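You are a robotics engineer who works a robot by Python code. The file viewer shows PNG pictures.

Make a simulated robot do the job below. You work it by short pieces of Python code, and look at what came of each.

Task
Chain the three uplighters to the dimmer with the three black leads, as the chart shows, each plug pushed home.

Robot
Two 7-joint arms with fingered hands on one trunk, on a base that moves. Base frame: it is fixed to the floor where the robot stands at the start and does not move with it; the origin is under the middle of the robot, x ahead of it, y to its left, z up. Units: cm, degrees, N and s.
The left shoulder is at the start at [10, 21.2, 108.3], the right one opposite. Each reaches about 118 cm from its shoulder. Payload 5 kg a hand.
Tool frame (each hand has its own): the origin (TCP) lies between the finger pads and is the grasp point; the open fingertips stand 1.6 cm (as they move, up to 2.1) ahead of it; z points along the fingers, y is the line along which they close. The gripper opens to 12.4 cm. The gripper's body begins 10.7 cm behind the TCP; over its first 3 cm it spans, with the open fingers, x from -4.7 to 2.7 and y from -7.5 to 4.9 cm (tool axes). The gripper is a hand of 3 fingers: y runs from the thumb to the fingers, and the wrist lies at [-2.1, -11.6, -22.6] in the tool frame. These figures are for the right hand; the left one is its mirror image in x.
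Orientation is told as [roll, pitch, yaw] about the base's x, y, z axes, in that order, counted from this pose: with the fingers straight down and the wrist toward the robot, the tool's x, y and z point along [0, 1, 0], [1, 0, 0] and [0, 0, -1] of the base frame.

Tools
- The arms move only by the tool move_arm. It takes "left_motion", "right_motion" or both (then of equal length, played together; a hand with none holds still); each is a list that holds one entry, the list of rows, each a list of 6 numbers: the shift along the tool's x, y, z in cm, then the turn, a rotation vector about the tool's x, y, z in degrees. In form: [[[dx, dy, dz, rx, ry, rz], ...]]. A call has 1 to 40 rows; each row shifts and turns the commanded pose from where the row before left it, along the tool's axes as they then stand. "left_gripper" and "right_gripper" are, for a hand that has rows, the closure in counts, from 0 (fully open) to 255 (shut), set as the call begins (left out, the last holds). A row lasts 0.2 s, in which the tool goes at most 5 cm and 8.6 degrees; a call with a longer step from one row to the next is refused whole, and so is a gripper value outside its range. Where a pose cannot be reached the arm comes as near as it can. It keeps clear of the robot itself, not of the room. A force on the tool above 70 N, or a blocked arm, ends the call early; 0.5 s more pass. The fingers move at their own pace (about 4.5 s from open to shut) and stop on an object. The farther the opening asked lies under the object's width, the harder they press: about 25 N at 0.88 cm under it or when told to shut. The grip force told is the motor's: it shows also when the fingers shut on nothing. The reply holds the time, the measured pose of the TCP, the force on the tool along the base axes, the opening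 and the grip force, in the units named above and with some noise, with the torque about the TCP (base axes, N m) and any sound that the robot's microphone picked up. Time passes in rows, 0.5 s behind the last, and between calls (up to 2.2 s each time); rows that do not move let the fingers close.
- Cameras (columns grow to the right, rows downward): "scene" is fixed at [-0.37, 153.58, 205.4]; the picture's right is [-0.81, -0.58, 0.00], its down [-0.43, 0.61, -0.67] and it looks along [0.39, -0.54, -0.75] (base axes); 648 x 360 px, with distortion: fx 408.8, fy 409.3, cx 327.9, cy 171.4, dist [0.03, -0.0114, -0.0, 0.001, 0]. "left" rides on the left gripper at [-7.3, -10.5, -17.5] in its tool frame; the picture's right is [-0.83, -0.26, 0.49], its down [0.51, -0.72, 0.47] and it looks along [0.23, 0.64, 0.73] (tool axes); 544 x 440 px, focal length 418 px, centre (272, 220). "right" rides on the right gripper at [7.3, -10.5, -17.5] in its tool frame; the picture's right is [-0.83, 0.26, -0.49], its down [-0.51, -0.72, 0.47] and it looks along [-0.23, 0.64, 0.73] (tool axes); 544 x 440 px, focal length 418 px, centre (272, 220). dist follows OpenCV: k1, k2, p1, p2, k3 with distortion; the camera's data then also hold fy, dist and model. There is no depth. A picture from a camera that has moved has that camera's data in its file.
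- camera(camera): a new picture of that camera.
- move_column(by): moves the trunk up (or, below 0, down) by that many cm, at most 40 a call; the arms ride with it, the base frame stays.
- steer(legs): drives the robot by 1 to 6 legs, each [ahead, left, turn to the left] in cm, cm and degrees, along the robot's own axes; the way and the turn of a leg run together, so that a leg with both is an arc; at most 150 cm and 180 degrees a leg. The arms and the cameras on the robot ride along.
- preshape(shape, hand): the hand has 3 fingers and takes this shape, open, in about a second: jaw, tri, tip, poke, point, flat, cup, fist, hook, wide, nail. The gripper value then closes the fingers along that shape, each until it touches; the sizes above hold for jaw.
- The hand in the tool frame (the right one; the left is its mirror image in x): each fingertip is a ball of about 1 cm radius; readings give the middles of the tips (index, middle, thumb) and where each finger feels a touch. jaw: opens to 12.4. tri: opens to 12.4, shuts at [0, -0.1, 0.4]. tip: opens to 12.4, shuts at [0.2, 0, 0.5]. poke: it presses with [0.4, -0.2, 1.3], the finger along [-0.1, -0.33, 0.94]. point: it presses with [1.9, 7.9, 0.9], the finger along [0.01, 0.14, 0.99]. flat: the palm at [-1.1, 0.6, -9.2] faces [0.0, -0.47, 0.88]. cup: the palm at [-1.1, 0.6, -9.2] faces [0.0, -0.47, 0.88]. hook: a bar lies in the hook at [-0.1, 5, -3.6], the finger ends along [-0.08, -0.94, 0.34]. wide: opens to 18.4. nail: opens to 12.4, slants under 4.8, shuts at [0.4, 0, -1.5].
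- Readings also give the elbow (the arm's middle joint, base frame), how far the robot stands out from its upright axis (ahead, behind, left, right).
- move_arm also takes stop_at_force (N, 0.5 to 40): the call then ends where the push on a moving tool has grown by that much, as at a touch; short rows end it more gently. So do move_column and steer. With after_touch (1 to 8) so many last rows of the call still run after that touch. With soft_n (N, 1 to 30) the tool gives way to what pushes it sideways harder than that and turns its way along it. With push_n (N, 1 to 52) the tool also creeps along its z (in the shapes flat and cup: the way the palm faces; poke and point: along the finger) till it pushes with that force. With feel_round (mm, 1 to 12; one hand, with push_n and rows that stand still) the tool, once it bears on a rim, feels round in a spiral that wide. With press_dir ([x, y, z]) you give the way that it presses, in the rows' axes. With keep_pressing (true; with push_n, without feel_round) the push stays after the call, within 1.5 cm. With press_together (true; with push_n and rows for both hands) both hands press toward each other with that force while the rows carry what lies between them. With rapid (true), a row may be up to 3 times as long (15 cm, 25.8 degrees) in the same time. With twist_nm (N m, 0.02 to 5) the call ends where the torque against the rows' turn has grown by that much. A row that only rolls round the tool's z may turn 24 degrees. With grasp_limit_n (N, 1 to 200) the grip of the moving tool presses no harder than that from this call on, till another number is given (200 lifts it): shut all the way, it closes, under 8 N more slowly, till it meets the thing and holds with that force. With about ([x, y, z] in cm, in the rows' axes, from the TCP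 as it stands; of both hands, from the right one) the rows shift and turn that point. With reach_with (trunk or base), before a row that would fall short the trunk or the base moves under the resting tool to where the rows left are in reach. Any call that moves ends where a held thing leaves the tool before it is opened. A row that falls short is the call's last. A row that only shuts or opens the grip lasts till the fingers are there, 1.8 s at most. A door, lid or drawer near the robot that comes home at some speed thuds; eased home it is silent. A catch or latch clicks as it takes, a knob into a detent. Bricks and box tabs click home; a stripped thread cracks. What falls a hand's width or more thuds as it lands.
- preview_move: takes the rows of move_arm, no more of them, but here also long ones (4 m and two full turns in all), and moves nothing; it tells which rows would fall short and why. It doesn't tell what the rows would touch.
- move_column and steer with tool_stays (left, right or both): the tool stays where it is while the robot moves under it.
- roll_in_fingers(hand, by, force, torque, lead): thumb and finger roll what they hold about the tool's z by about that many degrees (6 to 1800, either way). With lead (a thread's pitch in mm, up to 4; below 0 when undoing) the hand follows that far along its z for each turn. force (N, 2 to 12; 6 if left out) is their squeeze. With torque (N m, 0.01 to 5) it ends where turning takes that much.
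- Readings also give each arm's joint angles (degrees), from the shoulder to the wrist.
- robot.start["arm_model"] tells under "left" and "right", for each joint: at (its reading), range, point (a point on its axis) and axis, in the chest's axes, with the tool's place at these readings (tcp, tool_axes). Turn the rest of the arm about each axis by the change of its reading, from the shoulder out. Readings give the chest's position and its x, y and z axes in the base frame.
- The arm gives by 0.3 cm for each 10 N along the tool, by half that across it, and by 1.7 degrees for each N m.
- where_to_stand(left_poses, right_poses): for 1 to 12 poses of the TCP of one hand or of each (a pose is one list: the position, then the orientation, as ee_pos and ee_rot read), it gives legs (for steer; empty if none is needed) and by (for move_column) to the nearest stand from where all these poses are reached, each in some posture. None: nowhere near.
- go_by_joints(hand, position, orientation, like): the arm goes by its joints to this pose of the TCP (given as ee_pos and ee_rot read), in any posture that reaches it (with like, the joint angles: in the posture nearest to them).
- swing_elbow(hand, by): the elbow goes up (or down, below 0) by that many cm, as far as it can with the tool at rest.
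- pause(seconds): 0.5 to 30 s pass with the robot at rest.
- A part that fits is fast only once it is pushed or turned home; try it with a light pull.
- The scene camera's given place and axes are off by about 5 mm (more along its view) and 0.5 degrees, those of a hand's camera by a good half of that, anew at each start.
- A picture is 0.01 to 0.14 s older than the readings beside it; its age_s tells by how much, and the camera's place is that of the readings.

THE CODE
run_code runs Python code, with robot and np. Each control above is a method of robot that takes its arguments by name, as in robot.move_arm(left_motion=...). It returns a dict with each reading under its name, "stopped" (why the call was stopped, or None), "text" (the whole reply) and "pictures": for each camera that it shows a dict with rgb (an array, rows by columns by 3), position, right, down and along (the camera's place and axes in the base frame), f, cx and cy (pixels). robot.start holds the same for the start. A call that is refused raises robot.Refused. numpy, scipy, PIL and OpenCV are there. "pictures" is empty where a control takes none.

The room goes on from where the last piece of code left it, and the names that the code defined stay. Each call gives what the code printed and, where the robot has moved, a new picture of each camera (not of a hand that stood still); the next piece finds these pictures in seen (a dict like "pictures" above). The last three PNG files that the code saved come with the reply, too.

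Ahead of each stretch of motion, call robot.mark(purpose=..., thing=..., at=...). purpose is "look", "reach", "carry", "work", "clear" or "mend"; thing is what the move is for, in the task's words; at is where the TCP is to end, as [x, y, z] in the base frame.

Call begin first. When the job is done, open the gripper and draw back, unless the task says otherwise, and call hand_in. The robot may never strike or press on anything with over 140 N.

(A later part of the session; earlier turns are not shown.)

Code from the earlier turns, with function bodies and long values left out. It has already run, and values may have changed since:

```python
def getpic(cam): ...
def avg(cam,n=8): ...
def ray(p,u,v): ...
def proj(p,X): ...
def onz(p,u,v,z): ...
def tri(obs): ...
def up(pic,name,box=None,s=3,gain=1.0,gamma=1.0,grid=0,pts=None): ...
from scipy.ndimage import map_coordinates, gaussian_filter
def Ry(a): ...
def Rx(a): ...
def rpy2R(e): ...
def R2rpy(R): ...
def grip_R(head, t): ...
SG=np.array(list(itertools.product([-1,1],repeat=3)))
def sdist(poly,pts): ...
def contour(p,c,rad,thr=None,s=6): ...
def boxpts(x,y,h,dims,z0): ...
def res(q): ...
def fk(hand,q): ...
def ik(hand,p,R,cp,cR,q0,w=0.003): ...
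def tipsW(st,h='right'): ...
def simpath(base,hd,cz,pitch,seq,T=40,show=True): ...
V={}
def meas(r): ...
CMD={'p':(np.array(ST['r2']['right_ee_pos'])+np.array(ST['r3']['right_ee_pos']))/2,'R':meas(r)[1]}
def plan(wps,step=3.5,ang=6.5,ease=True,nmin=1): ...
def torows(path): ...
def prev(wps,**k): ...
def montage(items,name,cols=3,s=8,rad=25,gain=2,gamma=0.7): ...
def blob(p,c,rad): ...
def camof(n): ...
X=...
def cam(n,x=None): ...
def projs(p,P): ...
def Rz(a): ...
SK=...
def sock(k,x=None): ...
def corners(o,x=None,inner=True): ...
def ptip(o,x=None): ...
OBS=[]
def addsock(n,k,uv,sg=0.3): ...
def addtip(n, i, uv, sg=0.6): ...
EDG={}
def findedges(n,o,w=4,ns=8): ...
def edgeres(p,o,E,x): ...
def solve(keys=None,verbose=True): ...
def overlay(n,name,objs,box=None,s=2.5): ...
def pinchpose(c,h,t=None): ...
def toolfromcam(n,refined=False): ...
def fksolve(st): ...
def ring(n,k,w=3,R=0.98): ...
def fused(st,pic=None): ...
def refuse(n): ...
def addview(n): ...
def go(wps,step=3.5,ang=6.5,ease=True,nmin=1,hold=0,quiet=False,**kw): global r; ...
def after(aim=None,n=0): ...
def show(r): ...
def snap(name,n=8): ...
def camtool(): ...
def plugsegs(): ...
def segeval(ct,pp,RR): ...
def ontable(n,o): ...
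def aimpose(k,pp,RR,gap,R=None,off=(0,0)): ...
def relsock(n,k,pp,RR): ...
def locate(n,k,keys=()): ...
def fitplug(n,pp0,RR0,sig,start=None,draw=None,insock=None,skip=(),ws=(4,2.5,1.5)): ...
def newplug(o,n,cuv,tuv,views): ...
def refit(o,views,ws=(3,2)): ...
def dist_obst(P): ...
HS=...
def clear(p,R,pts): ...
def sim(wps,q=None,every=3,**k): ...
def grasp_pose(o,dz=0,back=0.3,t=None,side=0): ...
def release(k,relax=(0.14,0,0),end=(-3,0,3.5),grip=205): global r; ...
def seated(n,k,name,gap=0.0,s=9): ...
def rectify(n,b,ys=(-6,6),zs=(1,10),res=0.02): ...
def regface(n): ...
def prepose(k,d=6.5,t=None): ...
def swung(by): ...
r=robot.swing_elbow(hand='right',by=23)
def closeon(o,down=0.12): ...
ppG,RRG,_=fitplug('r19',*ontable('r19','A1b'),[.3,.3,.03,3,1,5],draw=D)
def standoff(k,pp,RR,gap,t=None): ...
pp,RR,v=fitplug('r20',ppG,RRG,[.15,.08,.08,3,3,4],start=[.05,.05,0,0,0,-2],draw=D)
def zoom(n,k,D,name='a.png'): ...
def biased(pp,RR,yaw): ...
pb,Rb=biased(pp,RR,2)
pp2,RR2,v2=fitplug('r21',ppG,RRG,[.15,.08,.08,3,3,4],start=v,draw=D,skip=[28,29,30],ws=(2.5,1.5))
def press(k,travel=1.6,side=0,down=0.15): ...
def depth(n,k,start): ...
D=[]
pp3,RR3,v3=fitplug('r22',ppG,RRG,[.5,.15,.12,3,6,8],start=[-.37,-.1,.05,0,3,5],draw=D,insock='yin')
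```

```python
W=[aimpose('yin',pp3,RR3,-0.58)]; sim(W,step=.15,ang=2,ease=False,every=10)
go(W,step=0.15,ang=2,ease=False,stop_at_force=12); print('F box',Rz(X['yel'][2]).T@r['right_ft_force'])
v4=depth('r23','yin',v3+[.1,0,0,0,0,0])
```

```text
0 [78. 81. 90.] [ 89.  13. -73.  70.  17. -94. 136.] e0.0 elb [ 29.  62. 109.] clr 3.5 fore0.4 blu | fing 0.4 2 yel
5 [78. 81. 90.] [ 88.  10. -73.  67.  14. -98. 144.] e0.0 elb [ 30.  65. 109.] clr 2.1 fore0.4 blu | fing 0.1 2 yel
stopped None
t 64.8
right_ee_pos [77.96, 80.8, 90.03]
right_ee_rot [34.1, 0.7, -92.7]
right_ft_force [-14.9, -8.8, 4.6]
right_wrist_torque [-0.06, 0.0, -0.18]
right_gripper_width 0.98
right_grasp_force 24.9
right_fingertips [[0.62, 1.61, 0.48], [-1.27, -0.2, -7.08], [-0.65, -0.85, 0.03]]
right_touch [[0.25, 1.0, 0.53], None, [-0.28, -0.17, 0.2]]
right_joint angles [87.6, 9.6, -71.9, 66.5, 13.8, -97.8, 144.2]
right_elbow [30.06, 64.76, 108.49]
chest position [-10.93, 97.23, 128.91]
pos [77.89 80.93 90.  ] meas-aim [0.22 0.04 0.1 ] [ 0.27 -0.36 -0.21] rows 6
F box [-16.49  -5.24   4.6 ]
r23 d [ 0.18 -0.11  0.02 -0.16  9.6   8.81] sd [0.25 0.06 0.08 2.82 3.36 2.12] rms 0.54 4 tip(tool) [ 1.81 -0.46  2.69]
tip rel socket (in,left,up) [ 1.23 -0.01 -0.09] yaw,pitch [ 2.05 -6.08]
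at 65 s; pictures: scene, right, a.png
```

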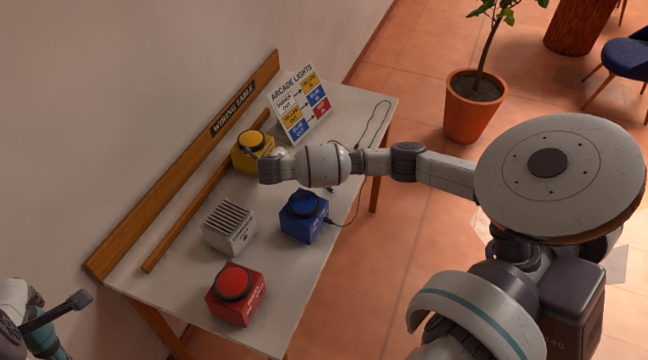

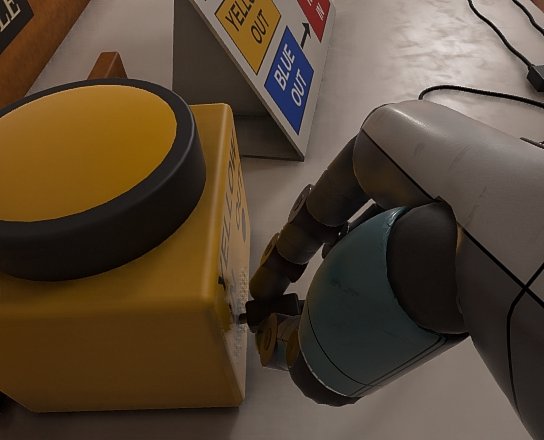

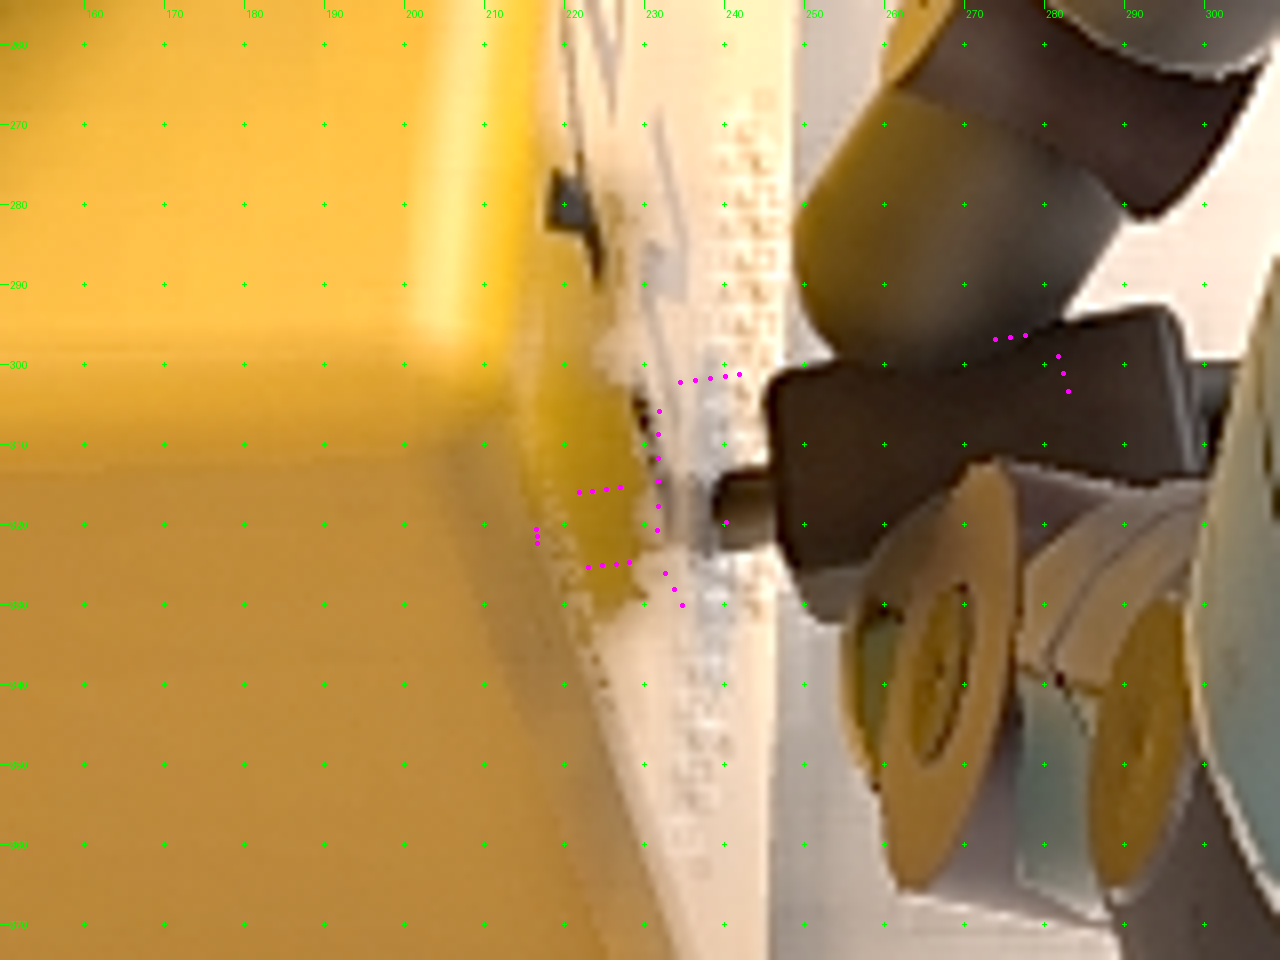

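```python
B=Rz(X['yel'][2]); PM=np.array([0.27,0.05,0.45])
def wrench(k):
    B=Rz(X[SK[k][0]][2]); F=B.T@np.array(r.get('right_mean force',r['right_ft_force'])); t=B.T@r['right_wrist_torque']; d=B.T@(CMD['p']-sock(k))
    print('F',F,'M about socket',t+np.cross(d/100,F),'pinch rel',B.T@(CMD['p']+CMD['R']@PM-sock(k)))
p21,R21=toolfromcam('r21',True); c21=p21+R21@PM; print(B.T@(c21-sock('yin'))); wrench('yin')
Rn=Rz(10.5)@CMD['R']; pn=c21+B@[0.55,0.1,-0.1]-Rn@PM
CMD['p']=CMD['p']+B@[0.5,0.15,-0.25]
robot.mark(purpose='mend',thing='plug cocked in the yellow uplighter IN',at=[float(a) for a in pn])
go([(pn,Rn)],step=0.2,ang=2.5,ease=False,hold=2); wrench('yin')
snap('r24'); findedges('r24','yel',3,12); solve(['vr24']); CMD['p'],CMD['R']=toolfromcam('r24',True)
def bestfit(n,k,sig=[.4,.15,.12,3,6,8],**kw):
    import io,contextlib
    ct=camtool(); img=gaussian_filter((V[n]['rgb']**0.7).mean(2),0.8); piv=np.array([-0.3,0,0.45]); best=[]
    for dx in np.arange(-.6,.31,.08):
        for dy in np.arange(-.4,.21,.1):
            for yw in range(-9,22,3):
                RR=RRG@Rz(yw); E=segeval(ct,ppG+RRG@(piv+[dx,dy,0])-RR@piv,RR)[:20]
                g=map_coordinates(img,[E[:,1]+1.5*E[:,3],E[:,0]+1.5*E[:,2]],order=1)-map_coordinates(img,[E[:,1]-1.5*E[:,3],E[:,0]-1.5*E[:,2]],order=1)
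                best.append((np.minimum(g,6).sum(),dx,dy,yw))
    _,dx,dy,yw=max(best); D=[]
    out=fitplug(n,ppG,RRG,sig,start=[dx,dy,0,0,0,yw],draw=D,ws=(2.5,1.5),**kw); relsock(n,k,*out[:2]); zoom(n,k,D); return out
pp4,RR4,v4=bestfit('r24','yin',insock='yin')
```

```text
[-2.55  0.22  0.82]
F [-16.49  -5.24   4.6 ] M about socket [ 0.02 -0.09 -0.03] pinch rel [-1.35  0.17  0.9 ]
stopped None
t 66.4
right_ee_pos [77.45, 80.9, 89.96]
right_ee_rot [34.4, 0.7, -82.2]
right_ft_force [5.5, -2.9, 1.1]
right_mean force [4.62, -2.94, 1.04]
right_wrist_torque [-0.06, -0.07, -0.12]
right_gripper_width 0.87
right_grasp_force 25.6
right_fingertips [[0.17, 1.42, 0.46], [-1.27, -0.2, -7.08], [-0.25, -1.26, 0.37]]
right_touch [[0.2, 0.89, 0.52], None, [-0.19, -0.42, 0.18]]
right_joint angles [86.9, 15.0, -73.3, 74.0, 14.8, -91.7, 138.9]
right_elbow [28.22, 60.48, 108.24]
chest position [-10.73, 97.2, 128.97]
pos [77.38 80.84 89.93] meas-aim [0.16 0.09 0.06] [ 0.06 -0.24  0.03] rows 8
F [ 3.84 -3.9   1.04] M about socket [-0.03  0.01 -0.05] pinch rel [-1.82  0.38  0.78]
r24 d [-0.35 -0.08 -0.01 -1.03  2.27 -5.32] sd [0.01 0.04 0.07 2.21 1.81 1.02] rms 0.24 21 tip(tool) [1.68 0.19 2.28]
tip rel socket (in,left,up) [ 0.33 -0.03  0.03] yaw,pitch [-1.49  1.61]
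at 66 s; pictures: scene, right, a.png
```

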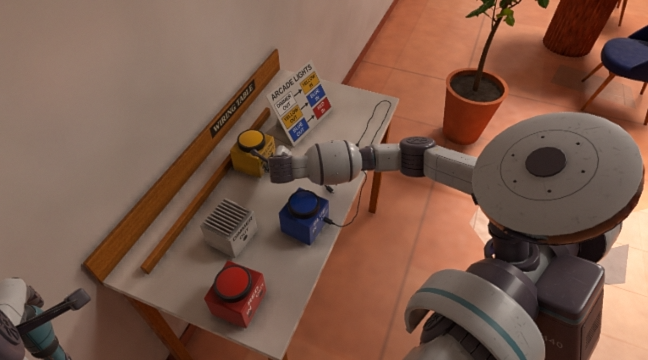

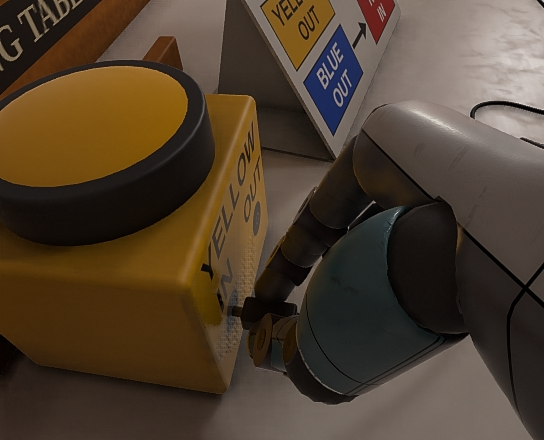

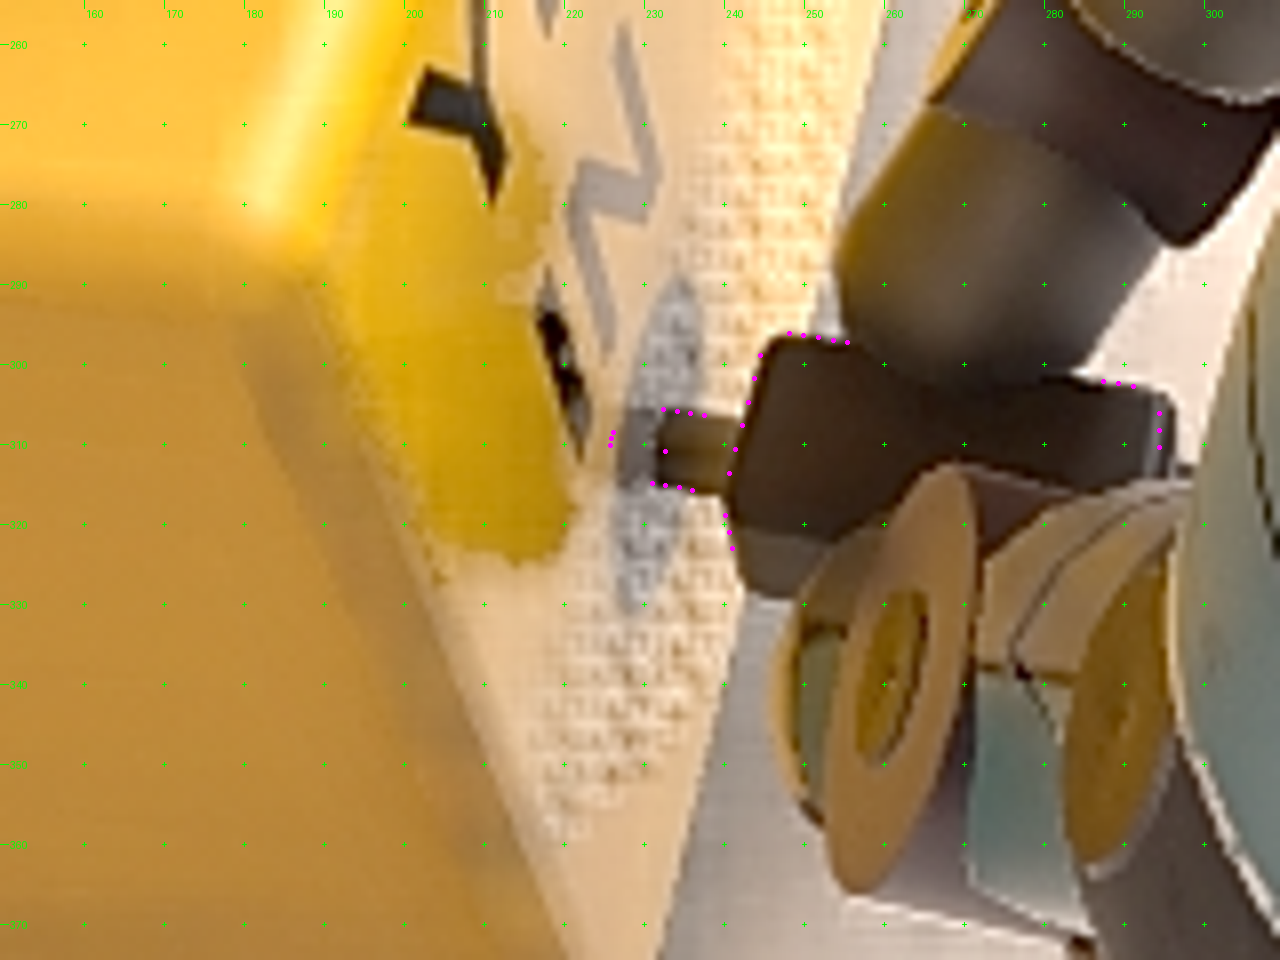

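```python
robot.mark(purpose='work',thing='plug into the yellow uplighter IN',at=[float(a) for a in CMD['p']+B@[0.6,0,0]])
press('yin',1.35,0.02,0.27); wrench('yin')
def look(n,k,**kw):
    snap(n); findedges(n,SK[k][0],3,12); solve(['v'+n]); CMD['p'],CMD['R']=toolfromcam(n,True); return bestfit(n,k,**kw)
pp5,RR5,v5=look('r25','yin',insock='yin')
```

```text
stopped stopped in row 9 (right hand): the force on the tool changed by as much as was asked; the commanded pose now lies on the row's line, as far along as the tool got
t 69.0
right_ee_pos [77.94, 80.55, 90.07]
right_ee_rot [34.2, 0.5, -82.8]
right_ft_force [-9.3, -4.6, 2.8]
right_wrist_torque [-0.04, 0.02, -0.12]
right_gripper_width 0.92
right_grasp_force 24.9
right_fingertips [[0.31, 1.43, 0.45], [-1.27, -0.2, -7.08], [-0.71, -1.02, 0.1]]
right_touch [[0.1, 0.99, 0.52], None, [-0.42, -0.29, 0.21]]
right_joint angles [87.0, 14.2, -72.7, 72.3, 14.6, -91.5, 138.4]
right_elbow [28.67, 61.3, 107.77]
chest position [-10.81, 97.16, 129.01]
stopped in row 9 (right hand) the force on the tool changed by as much as was asked; the commanded pose now lies on the row's line, as far along as the tool got
pos [77.93 80.61 90.07] meas-aim [-0.76 -0.47  0.45] [-0.06  0.12 -0.6 ] rows 9
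F box [-10.09  -2.4    2.8 ]
F [-10.09  -2.4    2.8 ] M about socket [-0.   -0.04 -0.07] pinch rel [-1.34  0.02  0.92]
r25 d [-0.68 -0.2  -0.05 -1.45  3.64  7.3 ] sd [0.01 0.03 0.04 2.36 0.97 0.57] rms 0.22 24 tip(tool) [ 1.26 -0.18  2.15]
tip rel socket (in,left,up) [0.4  0.03 0.04] yaw,pitch [10.43 -0.21]
at 69 s; pictures: scene, right, a.png
```

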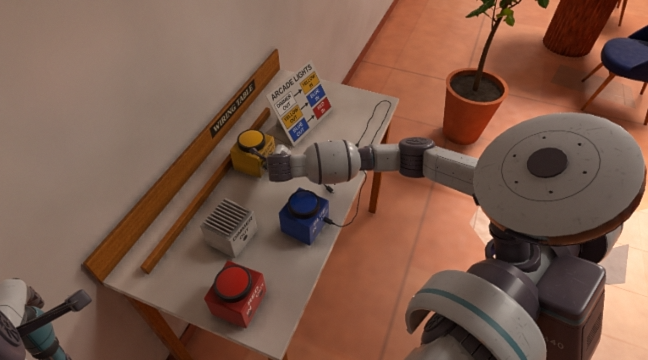

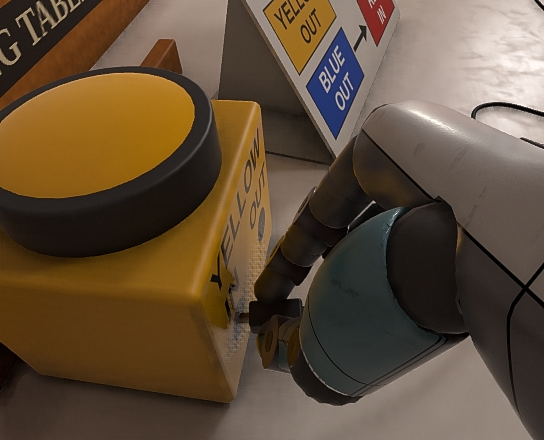

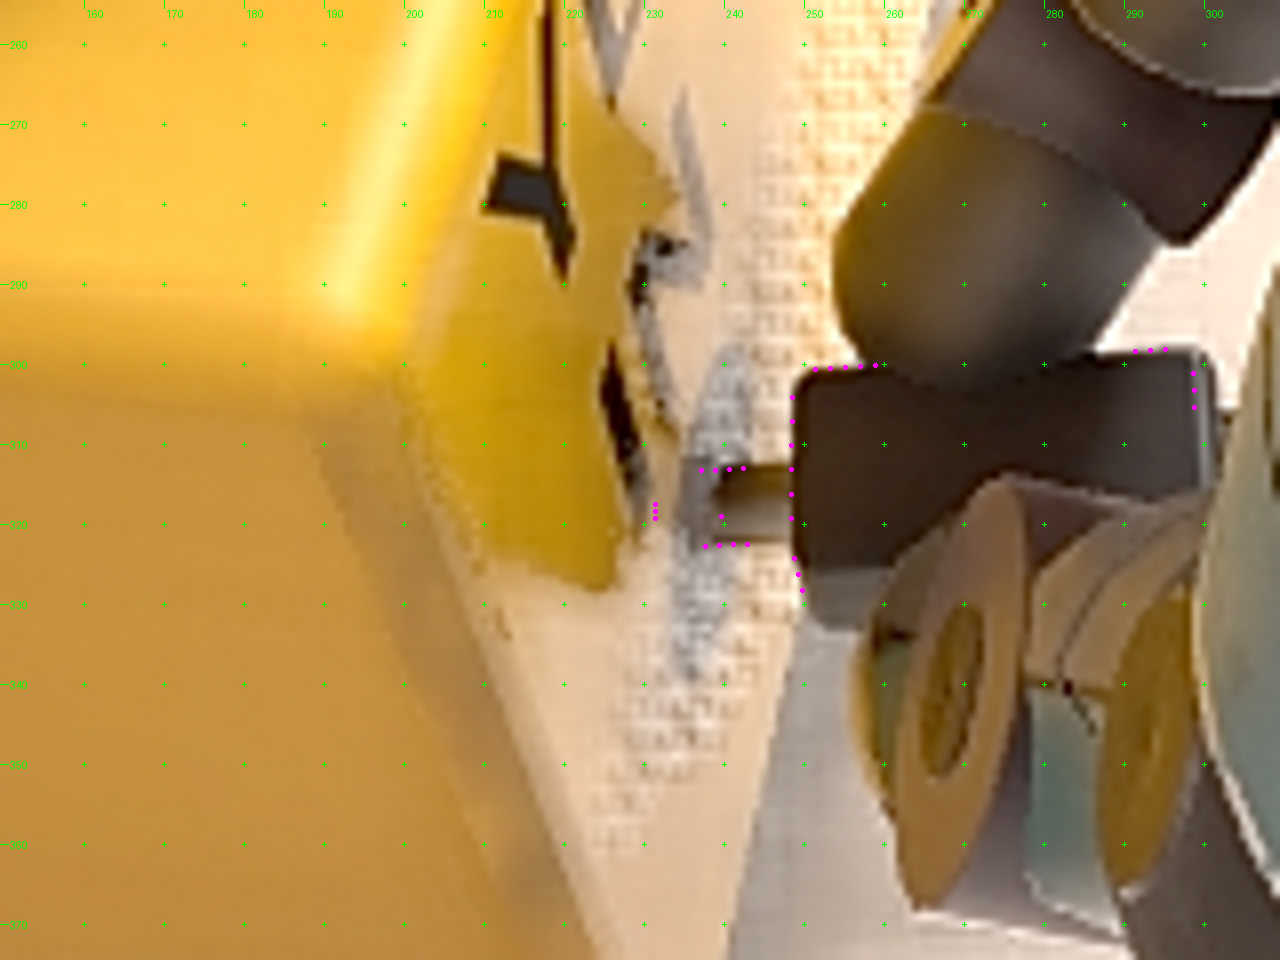

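```python
def nudge(k,d,step=0.17,hold=2,yaw=0):
    B=Rz(X[SK[k][0]][2]); R2=Rz(yaw)@CMD['R']; go([(CMD['p']+CMD['R']@PM-R2@PM+B@np.array(d,float),R2)],step=step,ang=2.5,ease=False,hold=hold); wrench(k)
nudge('yin',[0.05,0.55,-0.18])
pp5,RR5,v5=look('r26','yin',insock='yin')
```

```text
stopped None
t 70.3
right_ee_pos [77.86, 80.74, 89.93]
right_ee_rot [34.2, 0.6, -83.1]
right_ft_force [-9.5, -9.8, 4.6]
right_mean force [-9.88, -9.99, 4.57]
right_wrist_torque [-0.05, -0.02, -0.17]
right_gripper_width 0.92
right_grasp_force 25.0
right_fingertips [[0.32, 1.64, 0.49], [-1.27, -0.2, -7.08], [-0.71, -1.02, 0.1]]
right_touch [[0.11, 1.02, 0.5], None, [-0.55, -0.23, 0.18]]
right_joint angles [86.9, 13.8, -72.7, 72.0, 14.3, -91.8, 138.6]
right_elbow [28.74, 61.52, 108.01]
chest position [-10.9, 97.17, 129.01]
pos [77.86 80.81 89.99] meas-aim [ 0.04 -0.28  0.13] [ 0.01 -0.1  -0.3 ] rows 6
F [-11.87  -7.52   4.57] M about socket [ 0.04 -0.05  0.01] pinch rel [-1.36  0.23  0.84]
r26 d [-0.68 -0.26 -0.04 -1.58  3.39  5.54] sd [0.01 0.03 0.04 2.32 1.   0.59] rms 0.14 24 tip(tool) [ 1.31 -0.05  2.15]
tip rel socket (in,left,up) [0.41 0.06 0.02] yaw,pitch [8.36 0.13]
at 70 s; pictures: scene, a.png
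```

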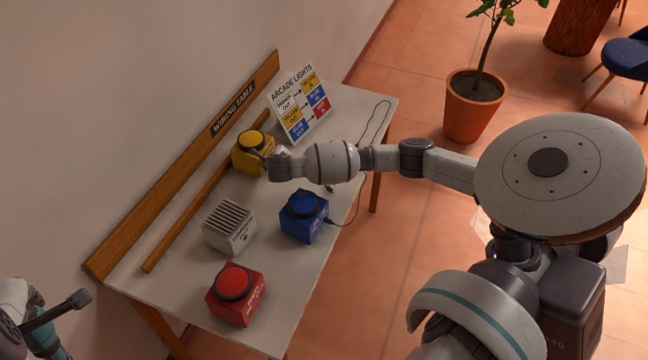

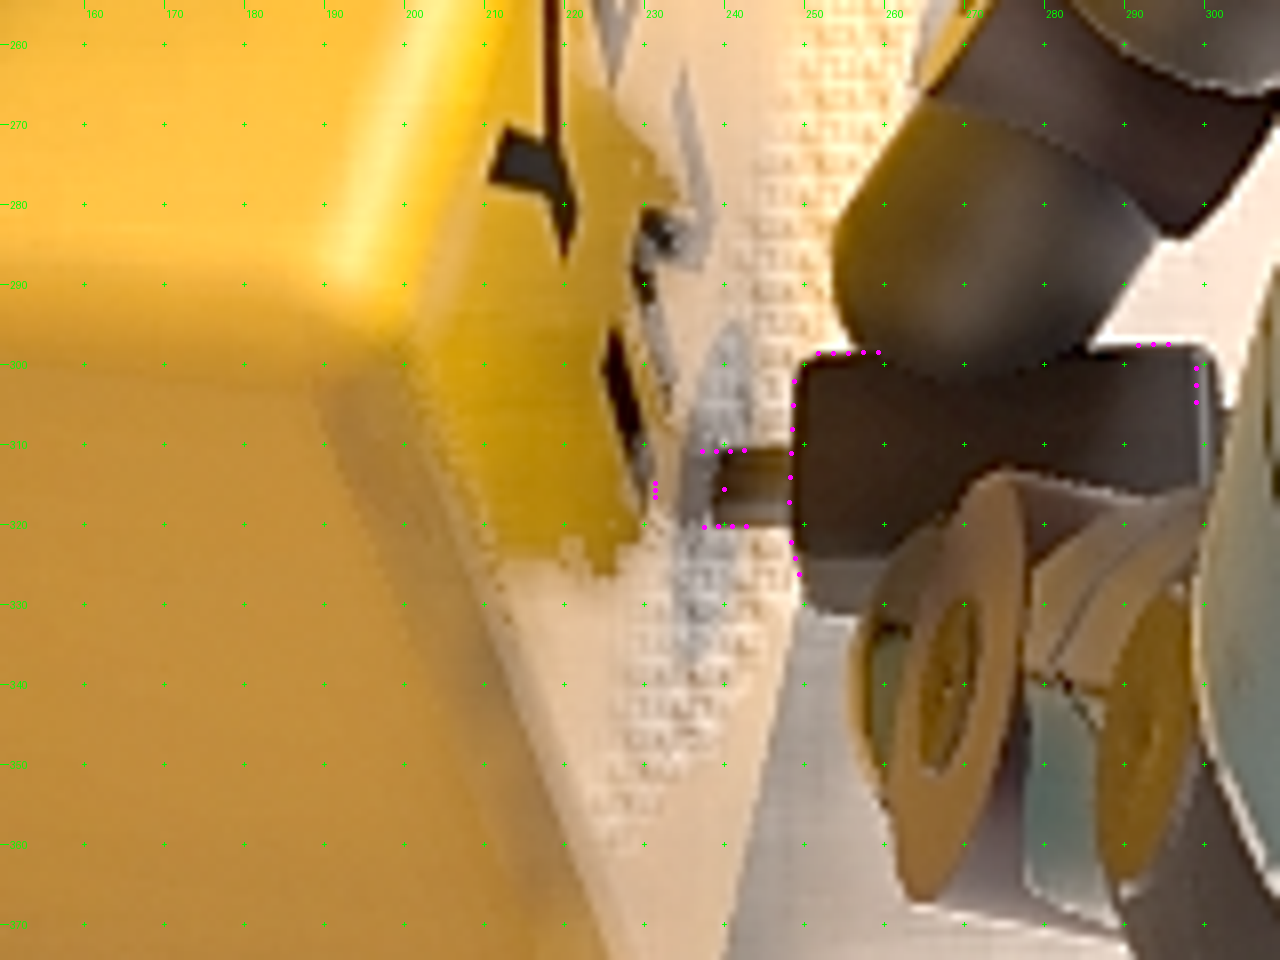

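```python
def sockpose(k,back,t,roll=0,up_=0,left=0,yaw=0):
    h=X[SK[k][0]][2]; B=Rz(h); R=Rz(h+yaw)@Rx(roll)@pinchpose([0,0,0],0,t)[1]
    return sock(k)+B@[-back,left,up_]-R@PM,R
def finalclr(wps,q=None):
    q=np.array(r['right_joint angles'] if q is None else q,float); cR=np.array(r['chest axes']).T; cp=np.array(r['chest position']); m=(99,); em=0
    for p,R in plan(wps,5,10,False):
        q,e,pts=ik('right',p,R,cp,cR,q); b,b2=clear(p,R,pts); m=min(m,b); em=max(em,e)
    low=((HS[:8,:3]@R.T+p)[:,2]-HS[:8,3]).min()-85
    return 'q %s e%.1f elb %s wr %s min %.1f %s %s low %.1f'%(q.round(0),em,pts[3].round(0),pts[5].round(0),*m,low)
for t in(40,45,50,55,60):
    for ro in(0,10,20,30): print(t,ro,finalclr([sockpose('yin',2.3,t,ro)]))
```

```text
40 0 q [ 84.  17. -73.  77.  10. -88. 143.] e0.0 elb [ 27.  59. 107.] wr [ 59.  89. 105.] min 0.2 fore0.0 blu low 2.5
40 10 q [ 83.  19. -68.  78.  17. -85. 143.] e0.0 elb [ 26.  58. 106.] wr [ 60.  86. 107.] min 2.7 fore0.0 blu low 2.5
40 20 q [ 81.  20. -63.  78.  24. -81. 142.] e0.0 elb [ 25.  57. 105.] wr [ 61.  83. 108.] min 3.9 fore0.0 blu low 2.3
40 30 q [ 80.  21. -58.  77.  31. -78. 140.] e0.0 elb [ 24.  56. 104.] wr [ 61.  79. 109.] min 4.3 fore0.4 blu low 2.0
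45 0 q [ 83.  18. -74.  79.   6. -86. 147.] e0.0 elb [ 26.  58. 106.] wr [ 58.  89. 104.] min -1.5 fore0.0 blu low 2.5
45 10 q [ 82.  20. -69.  80.  13. -82. 147.] e0.0 elb [ 25.  57. 105.] wr [ 59.  86. 106.] min 1.0 fore0.0 blu low 2.5
45 20 q [ 80.  21. -64.  80.  20. -79. 146.] e0.0 elb [ 24.  56. 104.] wr [ 59.  83. 107.] min 3.4 fore0.0 blu low 2.3
45 30 q [ 78.  22. -59.  80.  27. -76. 145.] e0.0 elb [ 23.  55. 104.] wr [ 60.  80. 108.] min 4.0 fore0.0 blu low 1.8
50 0 q [ 82.  19. -74.  80.   2. -84. 152.] e0.0 elb [ 25.  57. 105.] wr [ 57.  88. 102.] min -3.1 fore0.0 blu low 2.5
50 10 q [ 80.  20. -69.  82.   9. -80. 152.] e0.0 elb [ 24.  57. 104.] wr [ 57.  86. 104.] min -0.8 fore0.0 blu low 2.4
50 20 q [ 78.  21. -64.  82.  16. -77. 151.] e0.0 elb [ 23.  56. 103.] wr [ 58.  83. 106.] min 1.7 fore0.0 blu low 1.9
50 30 q [ 77.  22. -59.  82.  23. -74. 151.] e0.0 elb [ 22.  55. 103.] wr [ 59.  80. 107.] min 3.6 fore0.0 blu low 1.5
55 0 q [ 80.  20. -75.  81.  -2. -82. 156.] e0.0 elb [ 24.  57. 104.] wr [ 56.  88. 101.] min -4.7 fore0.0 blu low 2.4
55 10 q [ 79.  21. -70.  83.   4. -78. 157.] e0.0 elb [ 23.  56. 103.] wr [ 56.  86. 103.] min -2.5 fore0.0 blu low 2.1
55 20 q [ 77.  22. -64.  83.  11. -75. 157.] e0.0 elb [ 23.  55. 102.] wr [ 57.  84. 104.] min -0.0 fore0.0 blu low 1.6
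55 30 q [ 75.  23. -59.  83.  18. -72. 156.] e0.0 elb [ 22.  55. 102.] wr [ 57.  81. 105.] min 2.5 fore0.0 blu low 1.2
60 0 q [ 79.  20. -75.  82.  -7. -80. 161.] e0.0 elb [ 24.  57. 103.] wr [55. 88. 99.] min -6.3 fore0.0 blu low 2.3
60 10 q [ 77.  21. -70.  83.  -1. -76. 162.] e0.0 elb [ 23.  56. 102.] wr [ 55.  86. 101.] min -4.4 fore0.0 blu low 1.8
60 20 q [ 76.  22. -65.  84.   6. -73. 162.] e0.0 elb [ 22.  55. 102.] wr [ 56.  84. 102.] min -1.8 fore0.0 blu low 1.3
60 30 q [ 74.  23. -60.  84.  13. -70. 161.] e0.0 elb [ 21.  55. 101.] wr [ 56.  82. 104.] min 0.7 fore0.0 blu low 0.9
at 70 s; pictures: none, as the robot has not moved
```

```python
robot.mark(purpose='mend',thing='grip on the plug in the yellow uplighter IN',at=[float(a) for a in sockpose('yin',2.3,48,20)[0]])
nudge('yin',[-0.4,-0.4,0.15],step=0.25,hold=0)
go([(CMD['p']+B@[-0.1,-0.25,0],CMD['R'])],nmin=3,ease=False,hold=1,right_gripper=205)
pp5,RR5,v5=look('r27','yin',insock='yin',sig=[.5,.3,.4,15,10,10])
```

```text
stopped None
t 71.2
right_ee_pos [77.76, 80.65, 89.84]
right_ee_rot [34.2, 0.6, -82.8]
right_ft_force [-3.7, -4.4, 2.3]
right_wrist_torque [-0.06, -0.01, -0.12]
right_gripper_width 0.9
right_grasp_force 25.0
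right_fingertips [[0.32, 1.64, 0.49], [-1.27, -0.2, -7.08], [-0.71, -1.02, 0.1]]
right_touch [[0.04, 1.01, 0.55], None, [-0.62, -0.35, 0.2]]
right_joint angles [86.8, 14.2, -72.6, 72.6, 14.2, -91.7, 138.5]
right_elbow [28.73, 61.03, 108.26]
chest position [-10.77, 97.18, 128.86]
pos [77.83 80.72 89.87] meas-aim [ 0.3   0.48 -0.27] [ 0.06 -0.06  0.32] rows 3
F [-4.59 -3.46  2.3 ] M about socket [-0.02  0.   -0.04] pinch rel [-1.41  0.15  0.72]
stopped None
t 74.2
right_ee_pos [77.87, 80.59, 89.53]
right_ee_rot [34.2, 1.0, -82.4]
right_ft_force [0.4, 0.7, -0.4]
right_wrist_torque [-0.02, 0.01, -0.02]
right_gripper_width 2.59
right_grasp_force 0.1
right_fingertips [[0.19, 2.16, 0.54], [-1.3, -0.43, -5.7], [-0.01, -2.25, 0.27]]
right_joint angles [86.4, 14.6, -72.2, 72.9, 14.3, -91.3, 138.2]
right_elbow [28.38, 60.59, 107.78]
chest position [-10.74, 97.23, 128.91]
pos [77.77 80.53 89.6 ] meas-aim [-0.02  0.08 -0.27] [0.41 0.15 0.32] rows 4
r27 d [-0.6   0.25  0.31 -4.68  2.27 -1.11] sd [0.01 0.03 0.05 3.11 1.21 0.69] rms 0.39 24 tip(tool) [ 1.57 -0.26  1.84]
tip rel socket (in,left,up) [0.33 0.02 0.03] yaw,pitch [2.3  1.46]
at 74 s; pictures: scene, right, a.png
```

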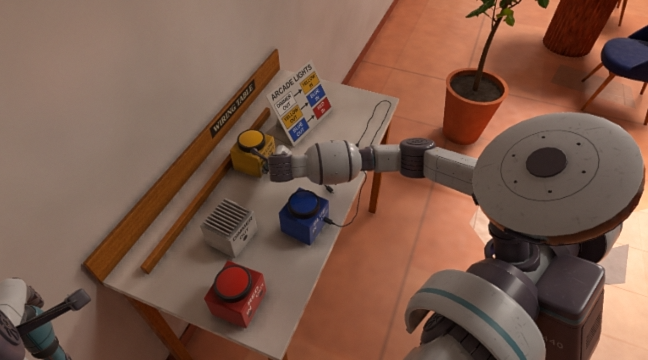

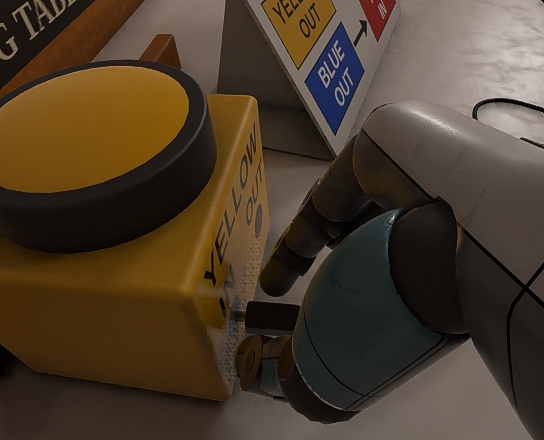

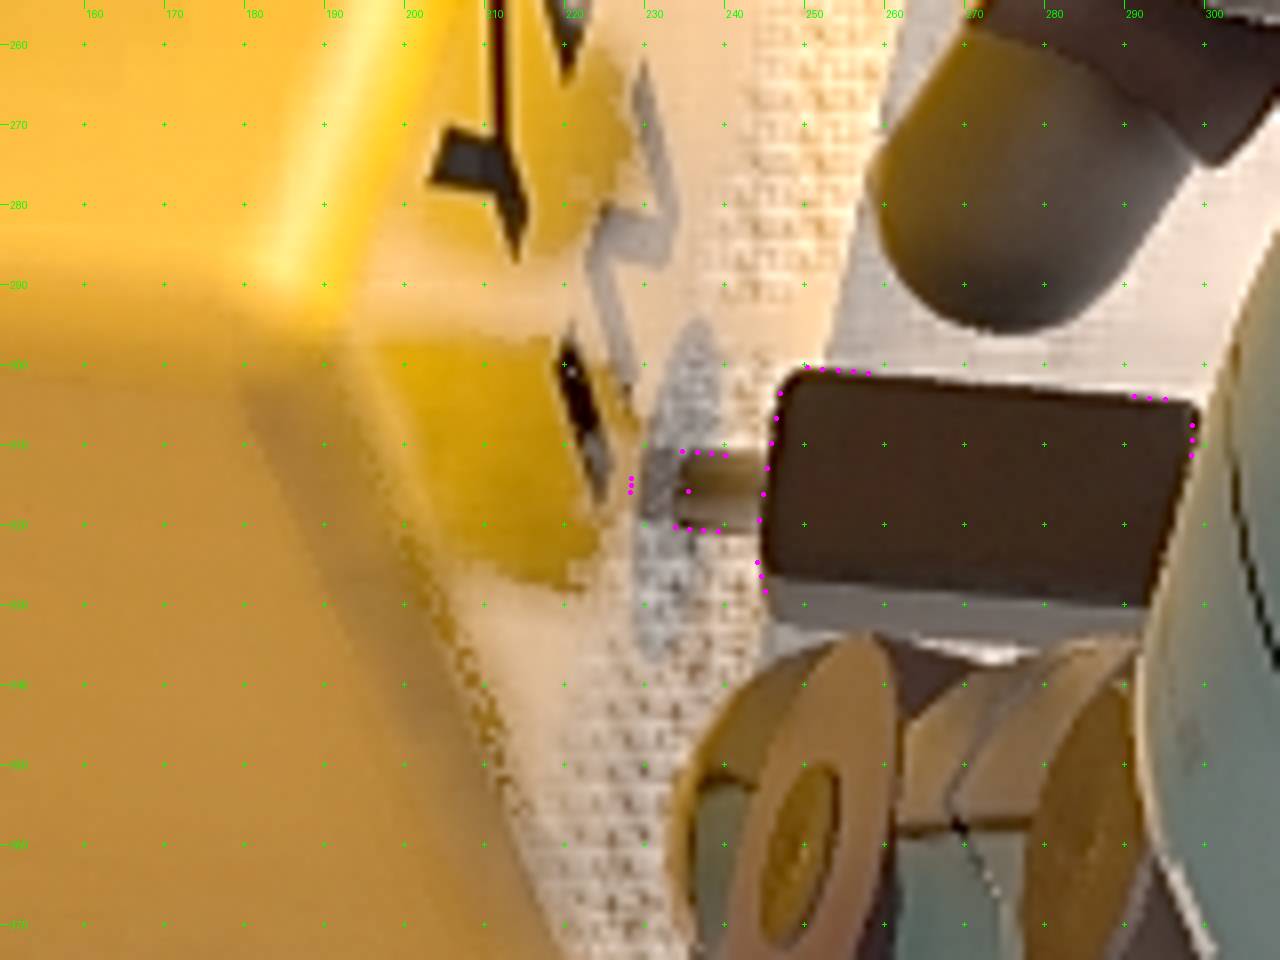

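```python
go([sockpose('yin',2.4,47,20,up_=0.15,left=0.0)],step=0.3,ang=4)
snap('r28'); locate('r28','yin'); wrench('yin')
def setG(n,k,depth,roll=0):
    global ppG,RRG
    p,R=toolfromcam(n,True); B=Rz(X[SK[k][0]][2]); ppG,RRG=R.T@(sock(k)+B@[depth-X['pd'][3]-X['pd'][0]/2,0,0]-p),R.T@B@Rx(roll)
setG('r28','yin',0.33,-10); print(ppG)
up(V['r28'],'a.png',(160,260,320,380),8,2.5,0.7,10,projs(camtool(),(SG*X['pd'][:3]/2)@RRG.T+ppG))
```

```text
stopped None
t 76.1
right_ee_pos [76.87, 80.32, 89.39]
right_ee_rot [45.6, 21.1, -81.0]
right_ft_force [0.1, 0.2, -0.2]
right_wrist_torque [0.01, -0.02, -0.01]
right_gripper_width 2.59
right_grasp_force 0.1
right_fingertips [[0.19, 2.16, 0.54], [-1.28, -0.45, -5.72], [-0.01, -2.25, 0.27]]
right_joint angles [79.2, 21.2, -63.1, 81.7, 18.1, -78.8, 147.9]
right_elbow [23.88, 55.88, 103.76]
chest position [-10.74, 97.21, 128.88]
pos [76.88 80.4  89.35] meas-aim [0.   0.12 0.14] [-0.21 -0.03  0.17] rows 8
r28 yin shift [-2.65  3.9 ] radius 1.116 inl 42
view [ 0.09 -0.13  0.08  0.06  0.04 -0.1 ]
F [ 0.14  0.17 -0.2 ] M about socket [ 0.   -0.03 -0.02] pinch rel [-2.46 -0.07  0.23]
[0.46 0.03 1.01]
at 76 s; pictures: scene, right, a.png
```

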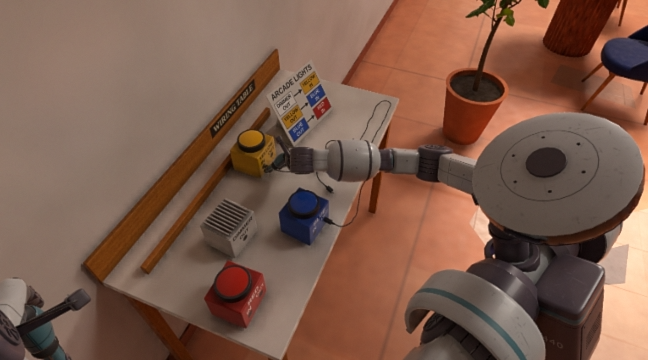

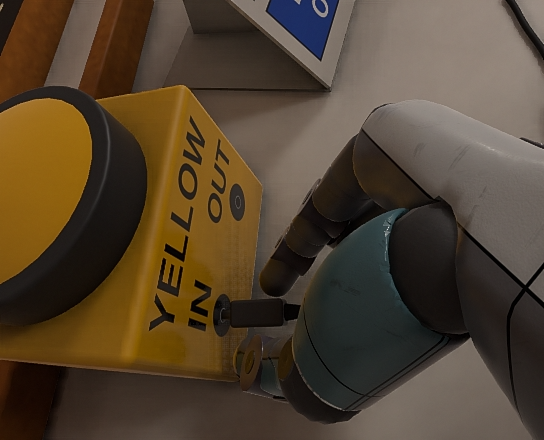

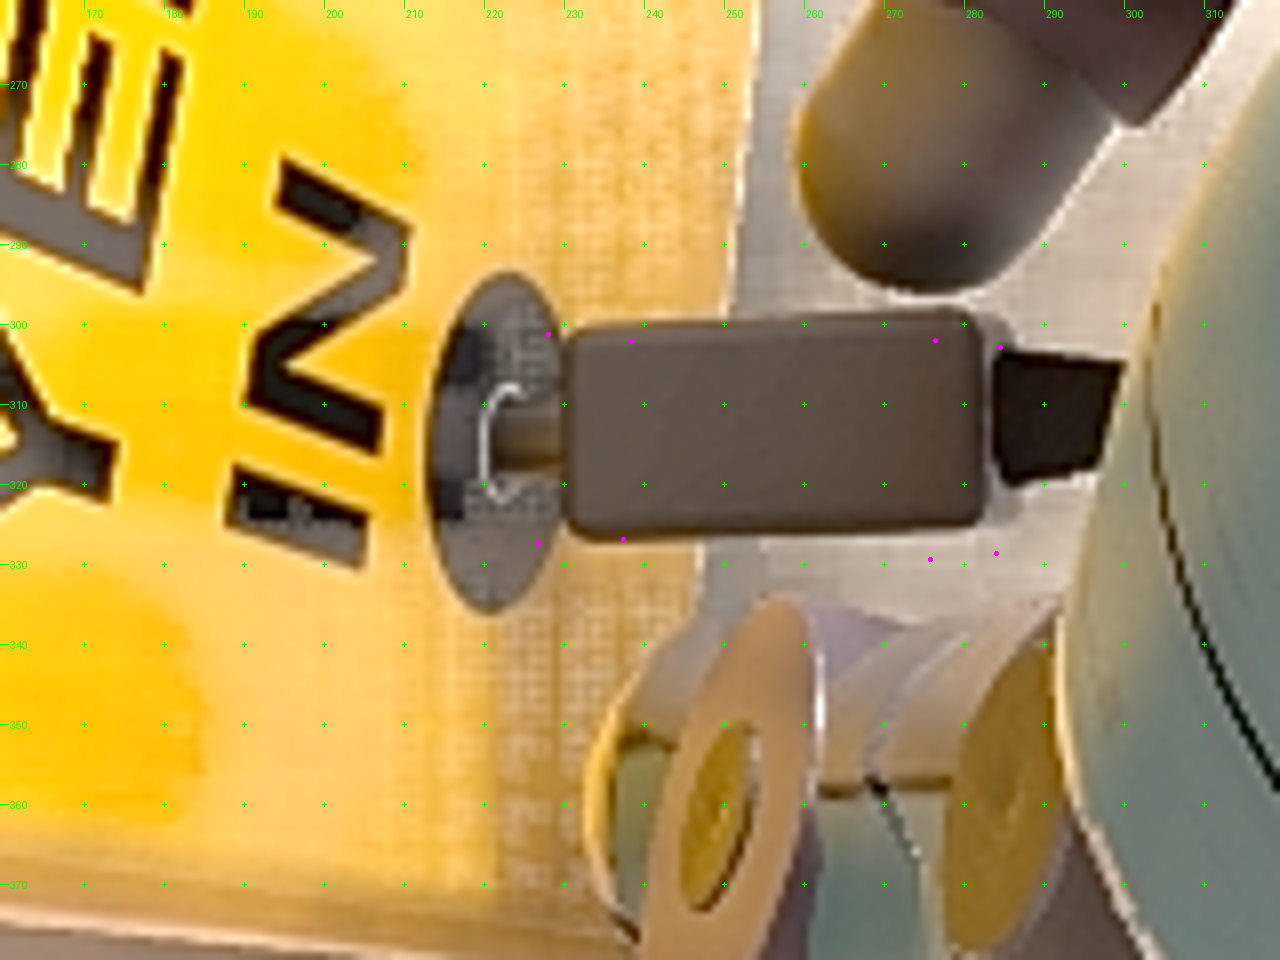

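```python
def forget(b,keep):
    OBS[:]=[o for o in OBS if not(o[1] in SK and SK[o[1]][0]==b and o[0] not in keep)]
    for k in [k for k in EDG if k[1]==b and k[0] not in keep]: del EDG[k]
X0={k:v.copy() for k,v in X.items()}
forget('yel',['r27','r28']); addsock('r28','yout',ring('r28','yout',4,1.1),.25); addsock('r27','yin',(233.6,315.6),.4)
for i in range(2):
    solve(['yel','vr27','vr28']); findedges('r27','yel',3,12); findedges('r28','yel',3,12)
solve(['yel','vr27','vr28']); print(X['yel']-X0['yel'],X['vr27'],X['vr28'])
CMD['p'],CMD['R']=toolfromcam('r28',True); wrench('yin')
setG('r28','yin',0.33,-5); D=[]
a_,b_,v_=fitplug('r28',ppG,RRG,[.3,.3,.2,10,3,8],start=[-.05,-.15,0,0,0,4],insock='yin',draw=D); relsock('r28','yin',a_,b_); zoom('r28','yin',D)
overlay('r28','b.png',['yel'],s=2)
```

```text
r28 yout shift [0.15 0.5 ] radius 1.100 inl 49
yel [80.54 77.9  12.54] +- [0.04 0.04 0.09]
yel [80.52 77.89 12.88] +- [0.04 0.04 0.09]
yel [80.52 77.9  12.89] +- [0.04 0.04 0.09]
[ 0.02  0.2  -0.07] [ 0.02  0.06  0.03 -0.03 -0.01 -0.04] [0.02 0.02 0.1  0.06 0.03 0.03]
F [ 0.14  0.17 -0.2 ] M about socket [ 0.   -0.03 -0.01] pinch rel [-2.43 -0.13  0.19]
r28 d [-0.07 -0.16  0.02 -4.06 -0.22  3.71] sd [0.03 0.01 0.1  0.   2.49 0.37] rms 0.40 22 tip(tool) [ 1.96 -0.16  2.53]
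tip rel socket (in,left,up) [ 0.25 -0.02  0.02] yaw,pitch [ 3.71 -0.24]
at 76 s; pictures: a.png, b.png
```

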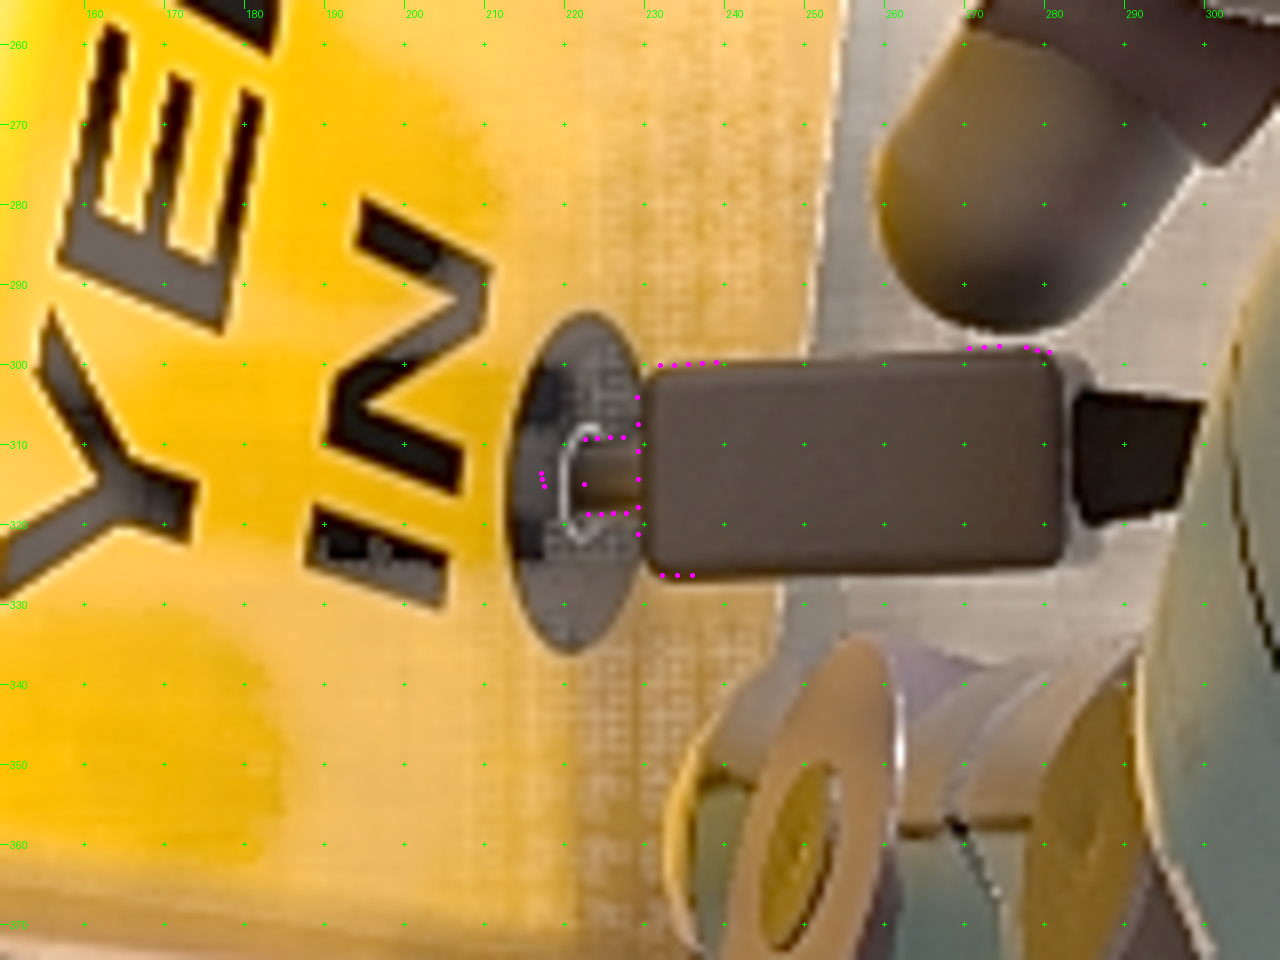

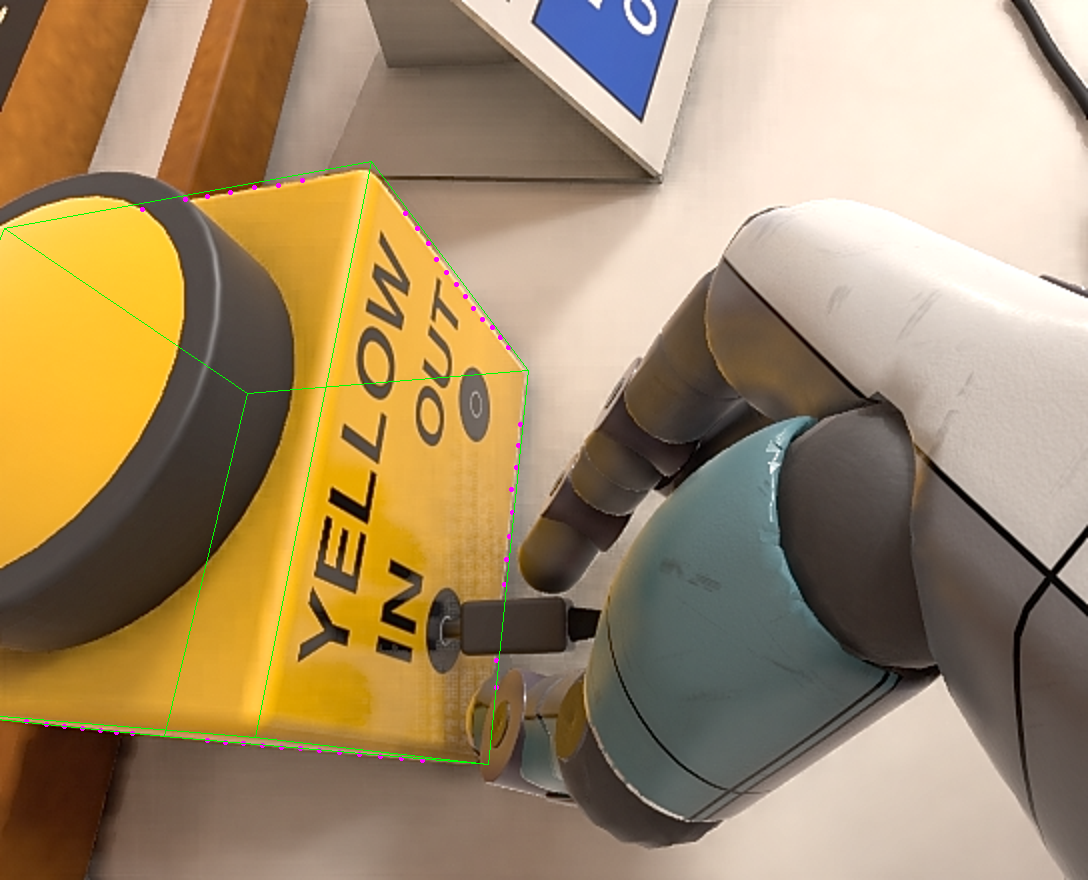

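```python
B=Rz(X['yel'][2])
go([(CMD['p']+B@[0.03,0.13,-0.03],CMD['R'])],nmin=2,ease=False,hold=4,right_gripper=255); wrench('yin')
snap('r29'); addsock('r29','yout',ring('r29','yout',4,1.1),.25); locate('r29','yin'); wrench('yin')
up(V['r29'],'a.png',(160,260,320,380),8,2.5,0.7,10)
```

```text
stopped None
t 78.3
right_ee_pos [76.78, 80.36, 89.22]
right_ee_rot [45.4, 21.1, -81.1]
right_ft_force [0.8, -0.5, 0.5]
right_mean force [0.93, -0.77, 0.17]
right_wrist_torque [-0.01, 0.0, -0.01]
right_gripper_width 1.38
right_grasp_force 16.9
right_fingertips [[0.19, 1.64, 0.44], [-1.22, -0.39, -7.01], [0.16, -1.5, 0.29]]
right_touch [[-0.01, 1.05, 0.71], None, [0.1, -0.73, 0.25]]
right_joint angles [79.1, 21.1, -63.1, 81.8, 17.9, -79.0, 148.0]
right_elbow [23.79, 56.14, 103.56]
chest position [-10.73, 97.22, 128.88]
pos [76.77 80.49 89.25] meas-aim [-0.13 -0.    0.03] [-0.04  0.07  0.04] rows 6
F [ 0.73 -0.96  0.17] M about socket [-0.01  0.01  0.02] pinch rel [-2.53  0.02  0.19]
r29 yout shift [ 0.4  -0.96] radius 1.098 inl 49
r29 yin shift [-0.09 -1.  ] radius 1.107 inl 41
view [-0.02  0.06  0.11  0.02  0.01  0.01]
F [ 0.73 -0.96  0.17] M about socket [-0.01  0.01  0.02] pinch rel [-2.47  0.04  0.08]
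at 78 s; pictures: scene, right, a.png
```

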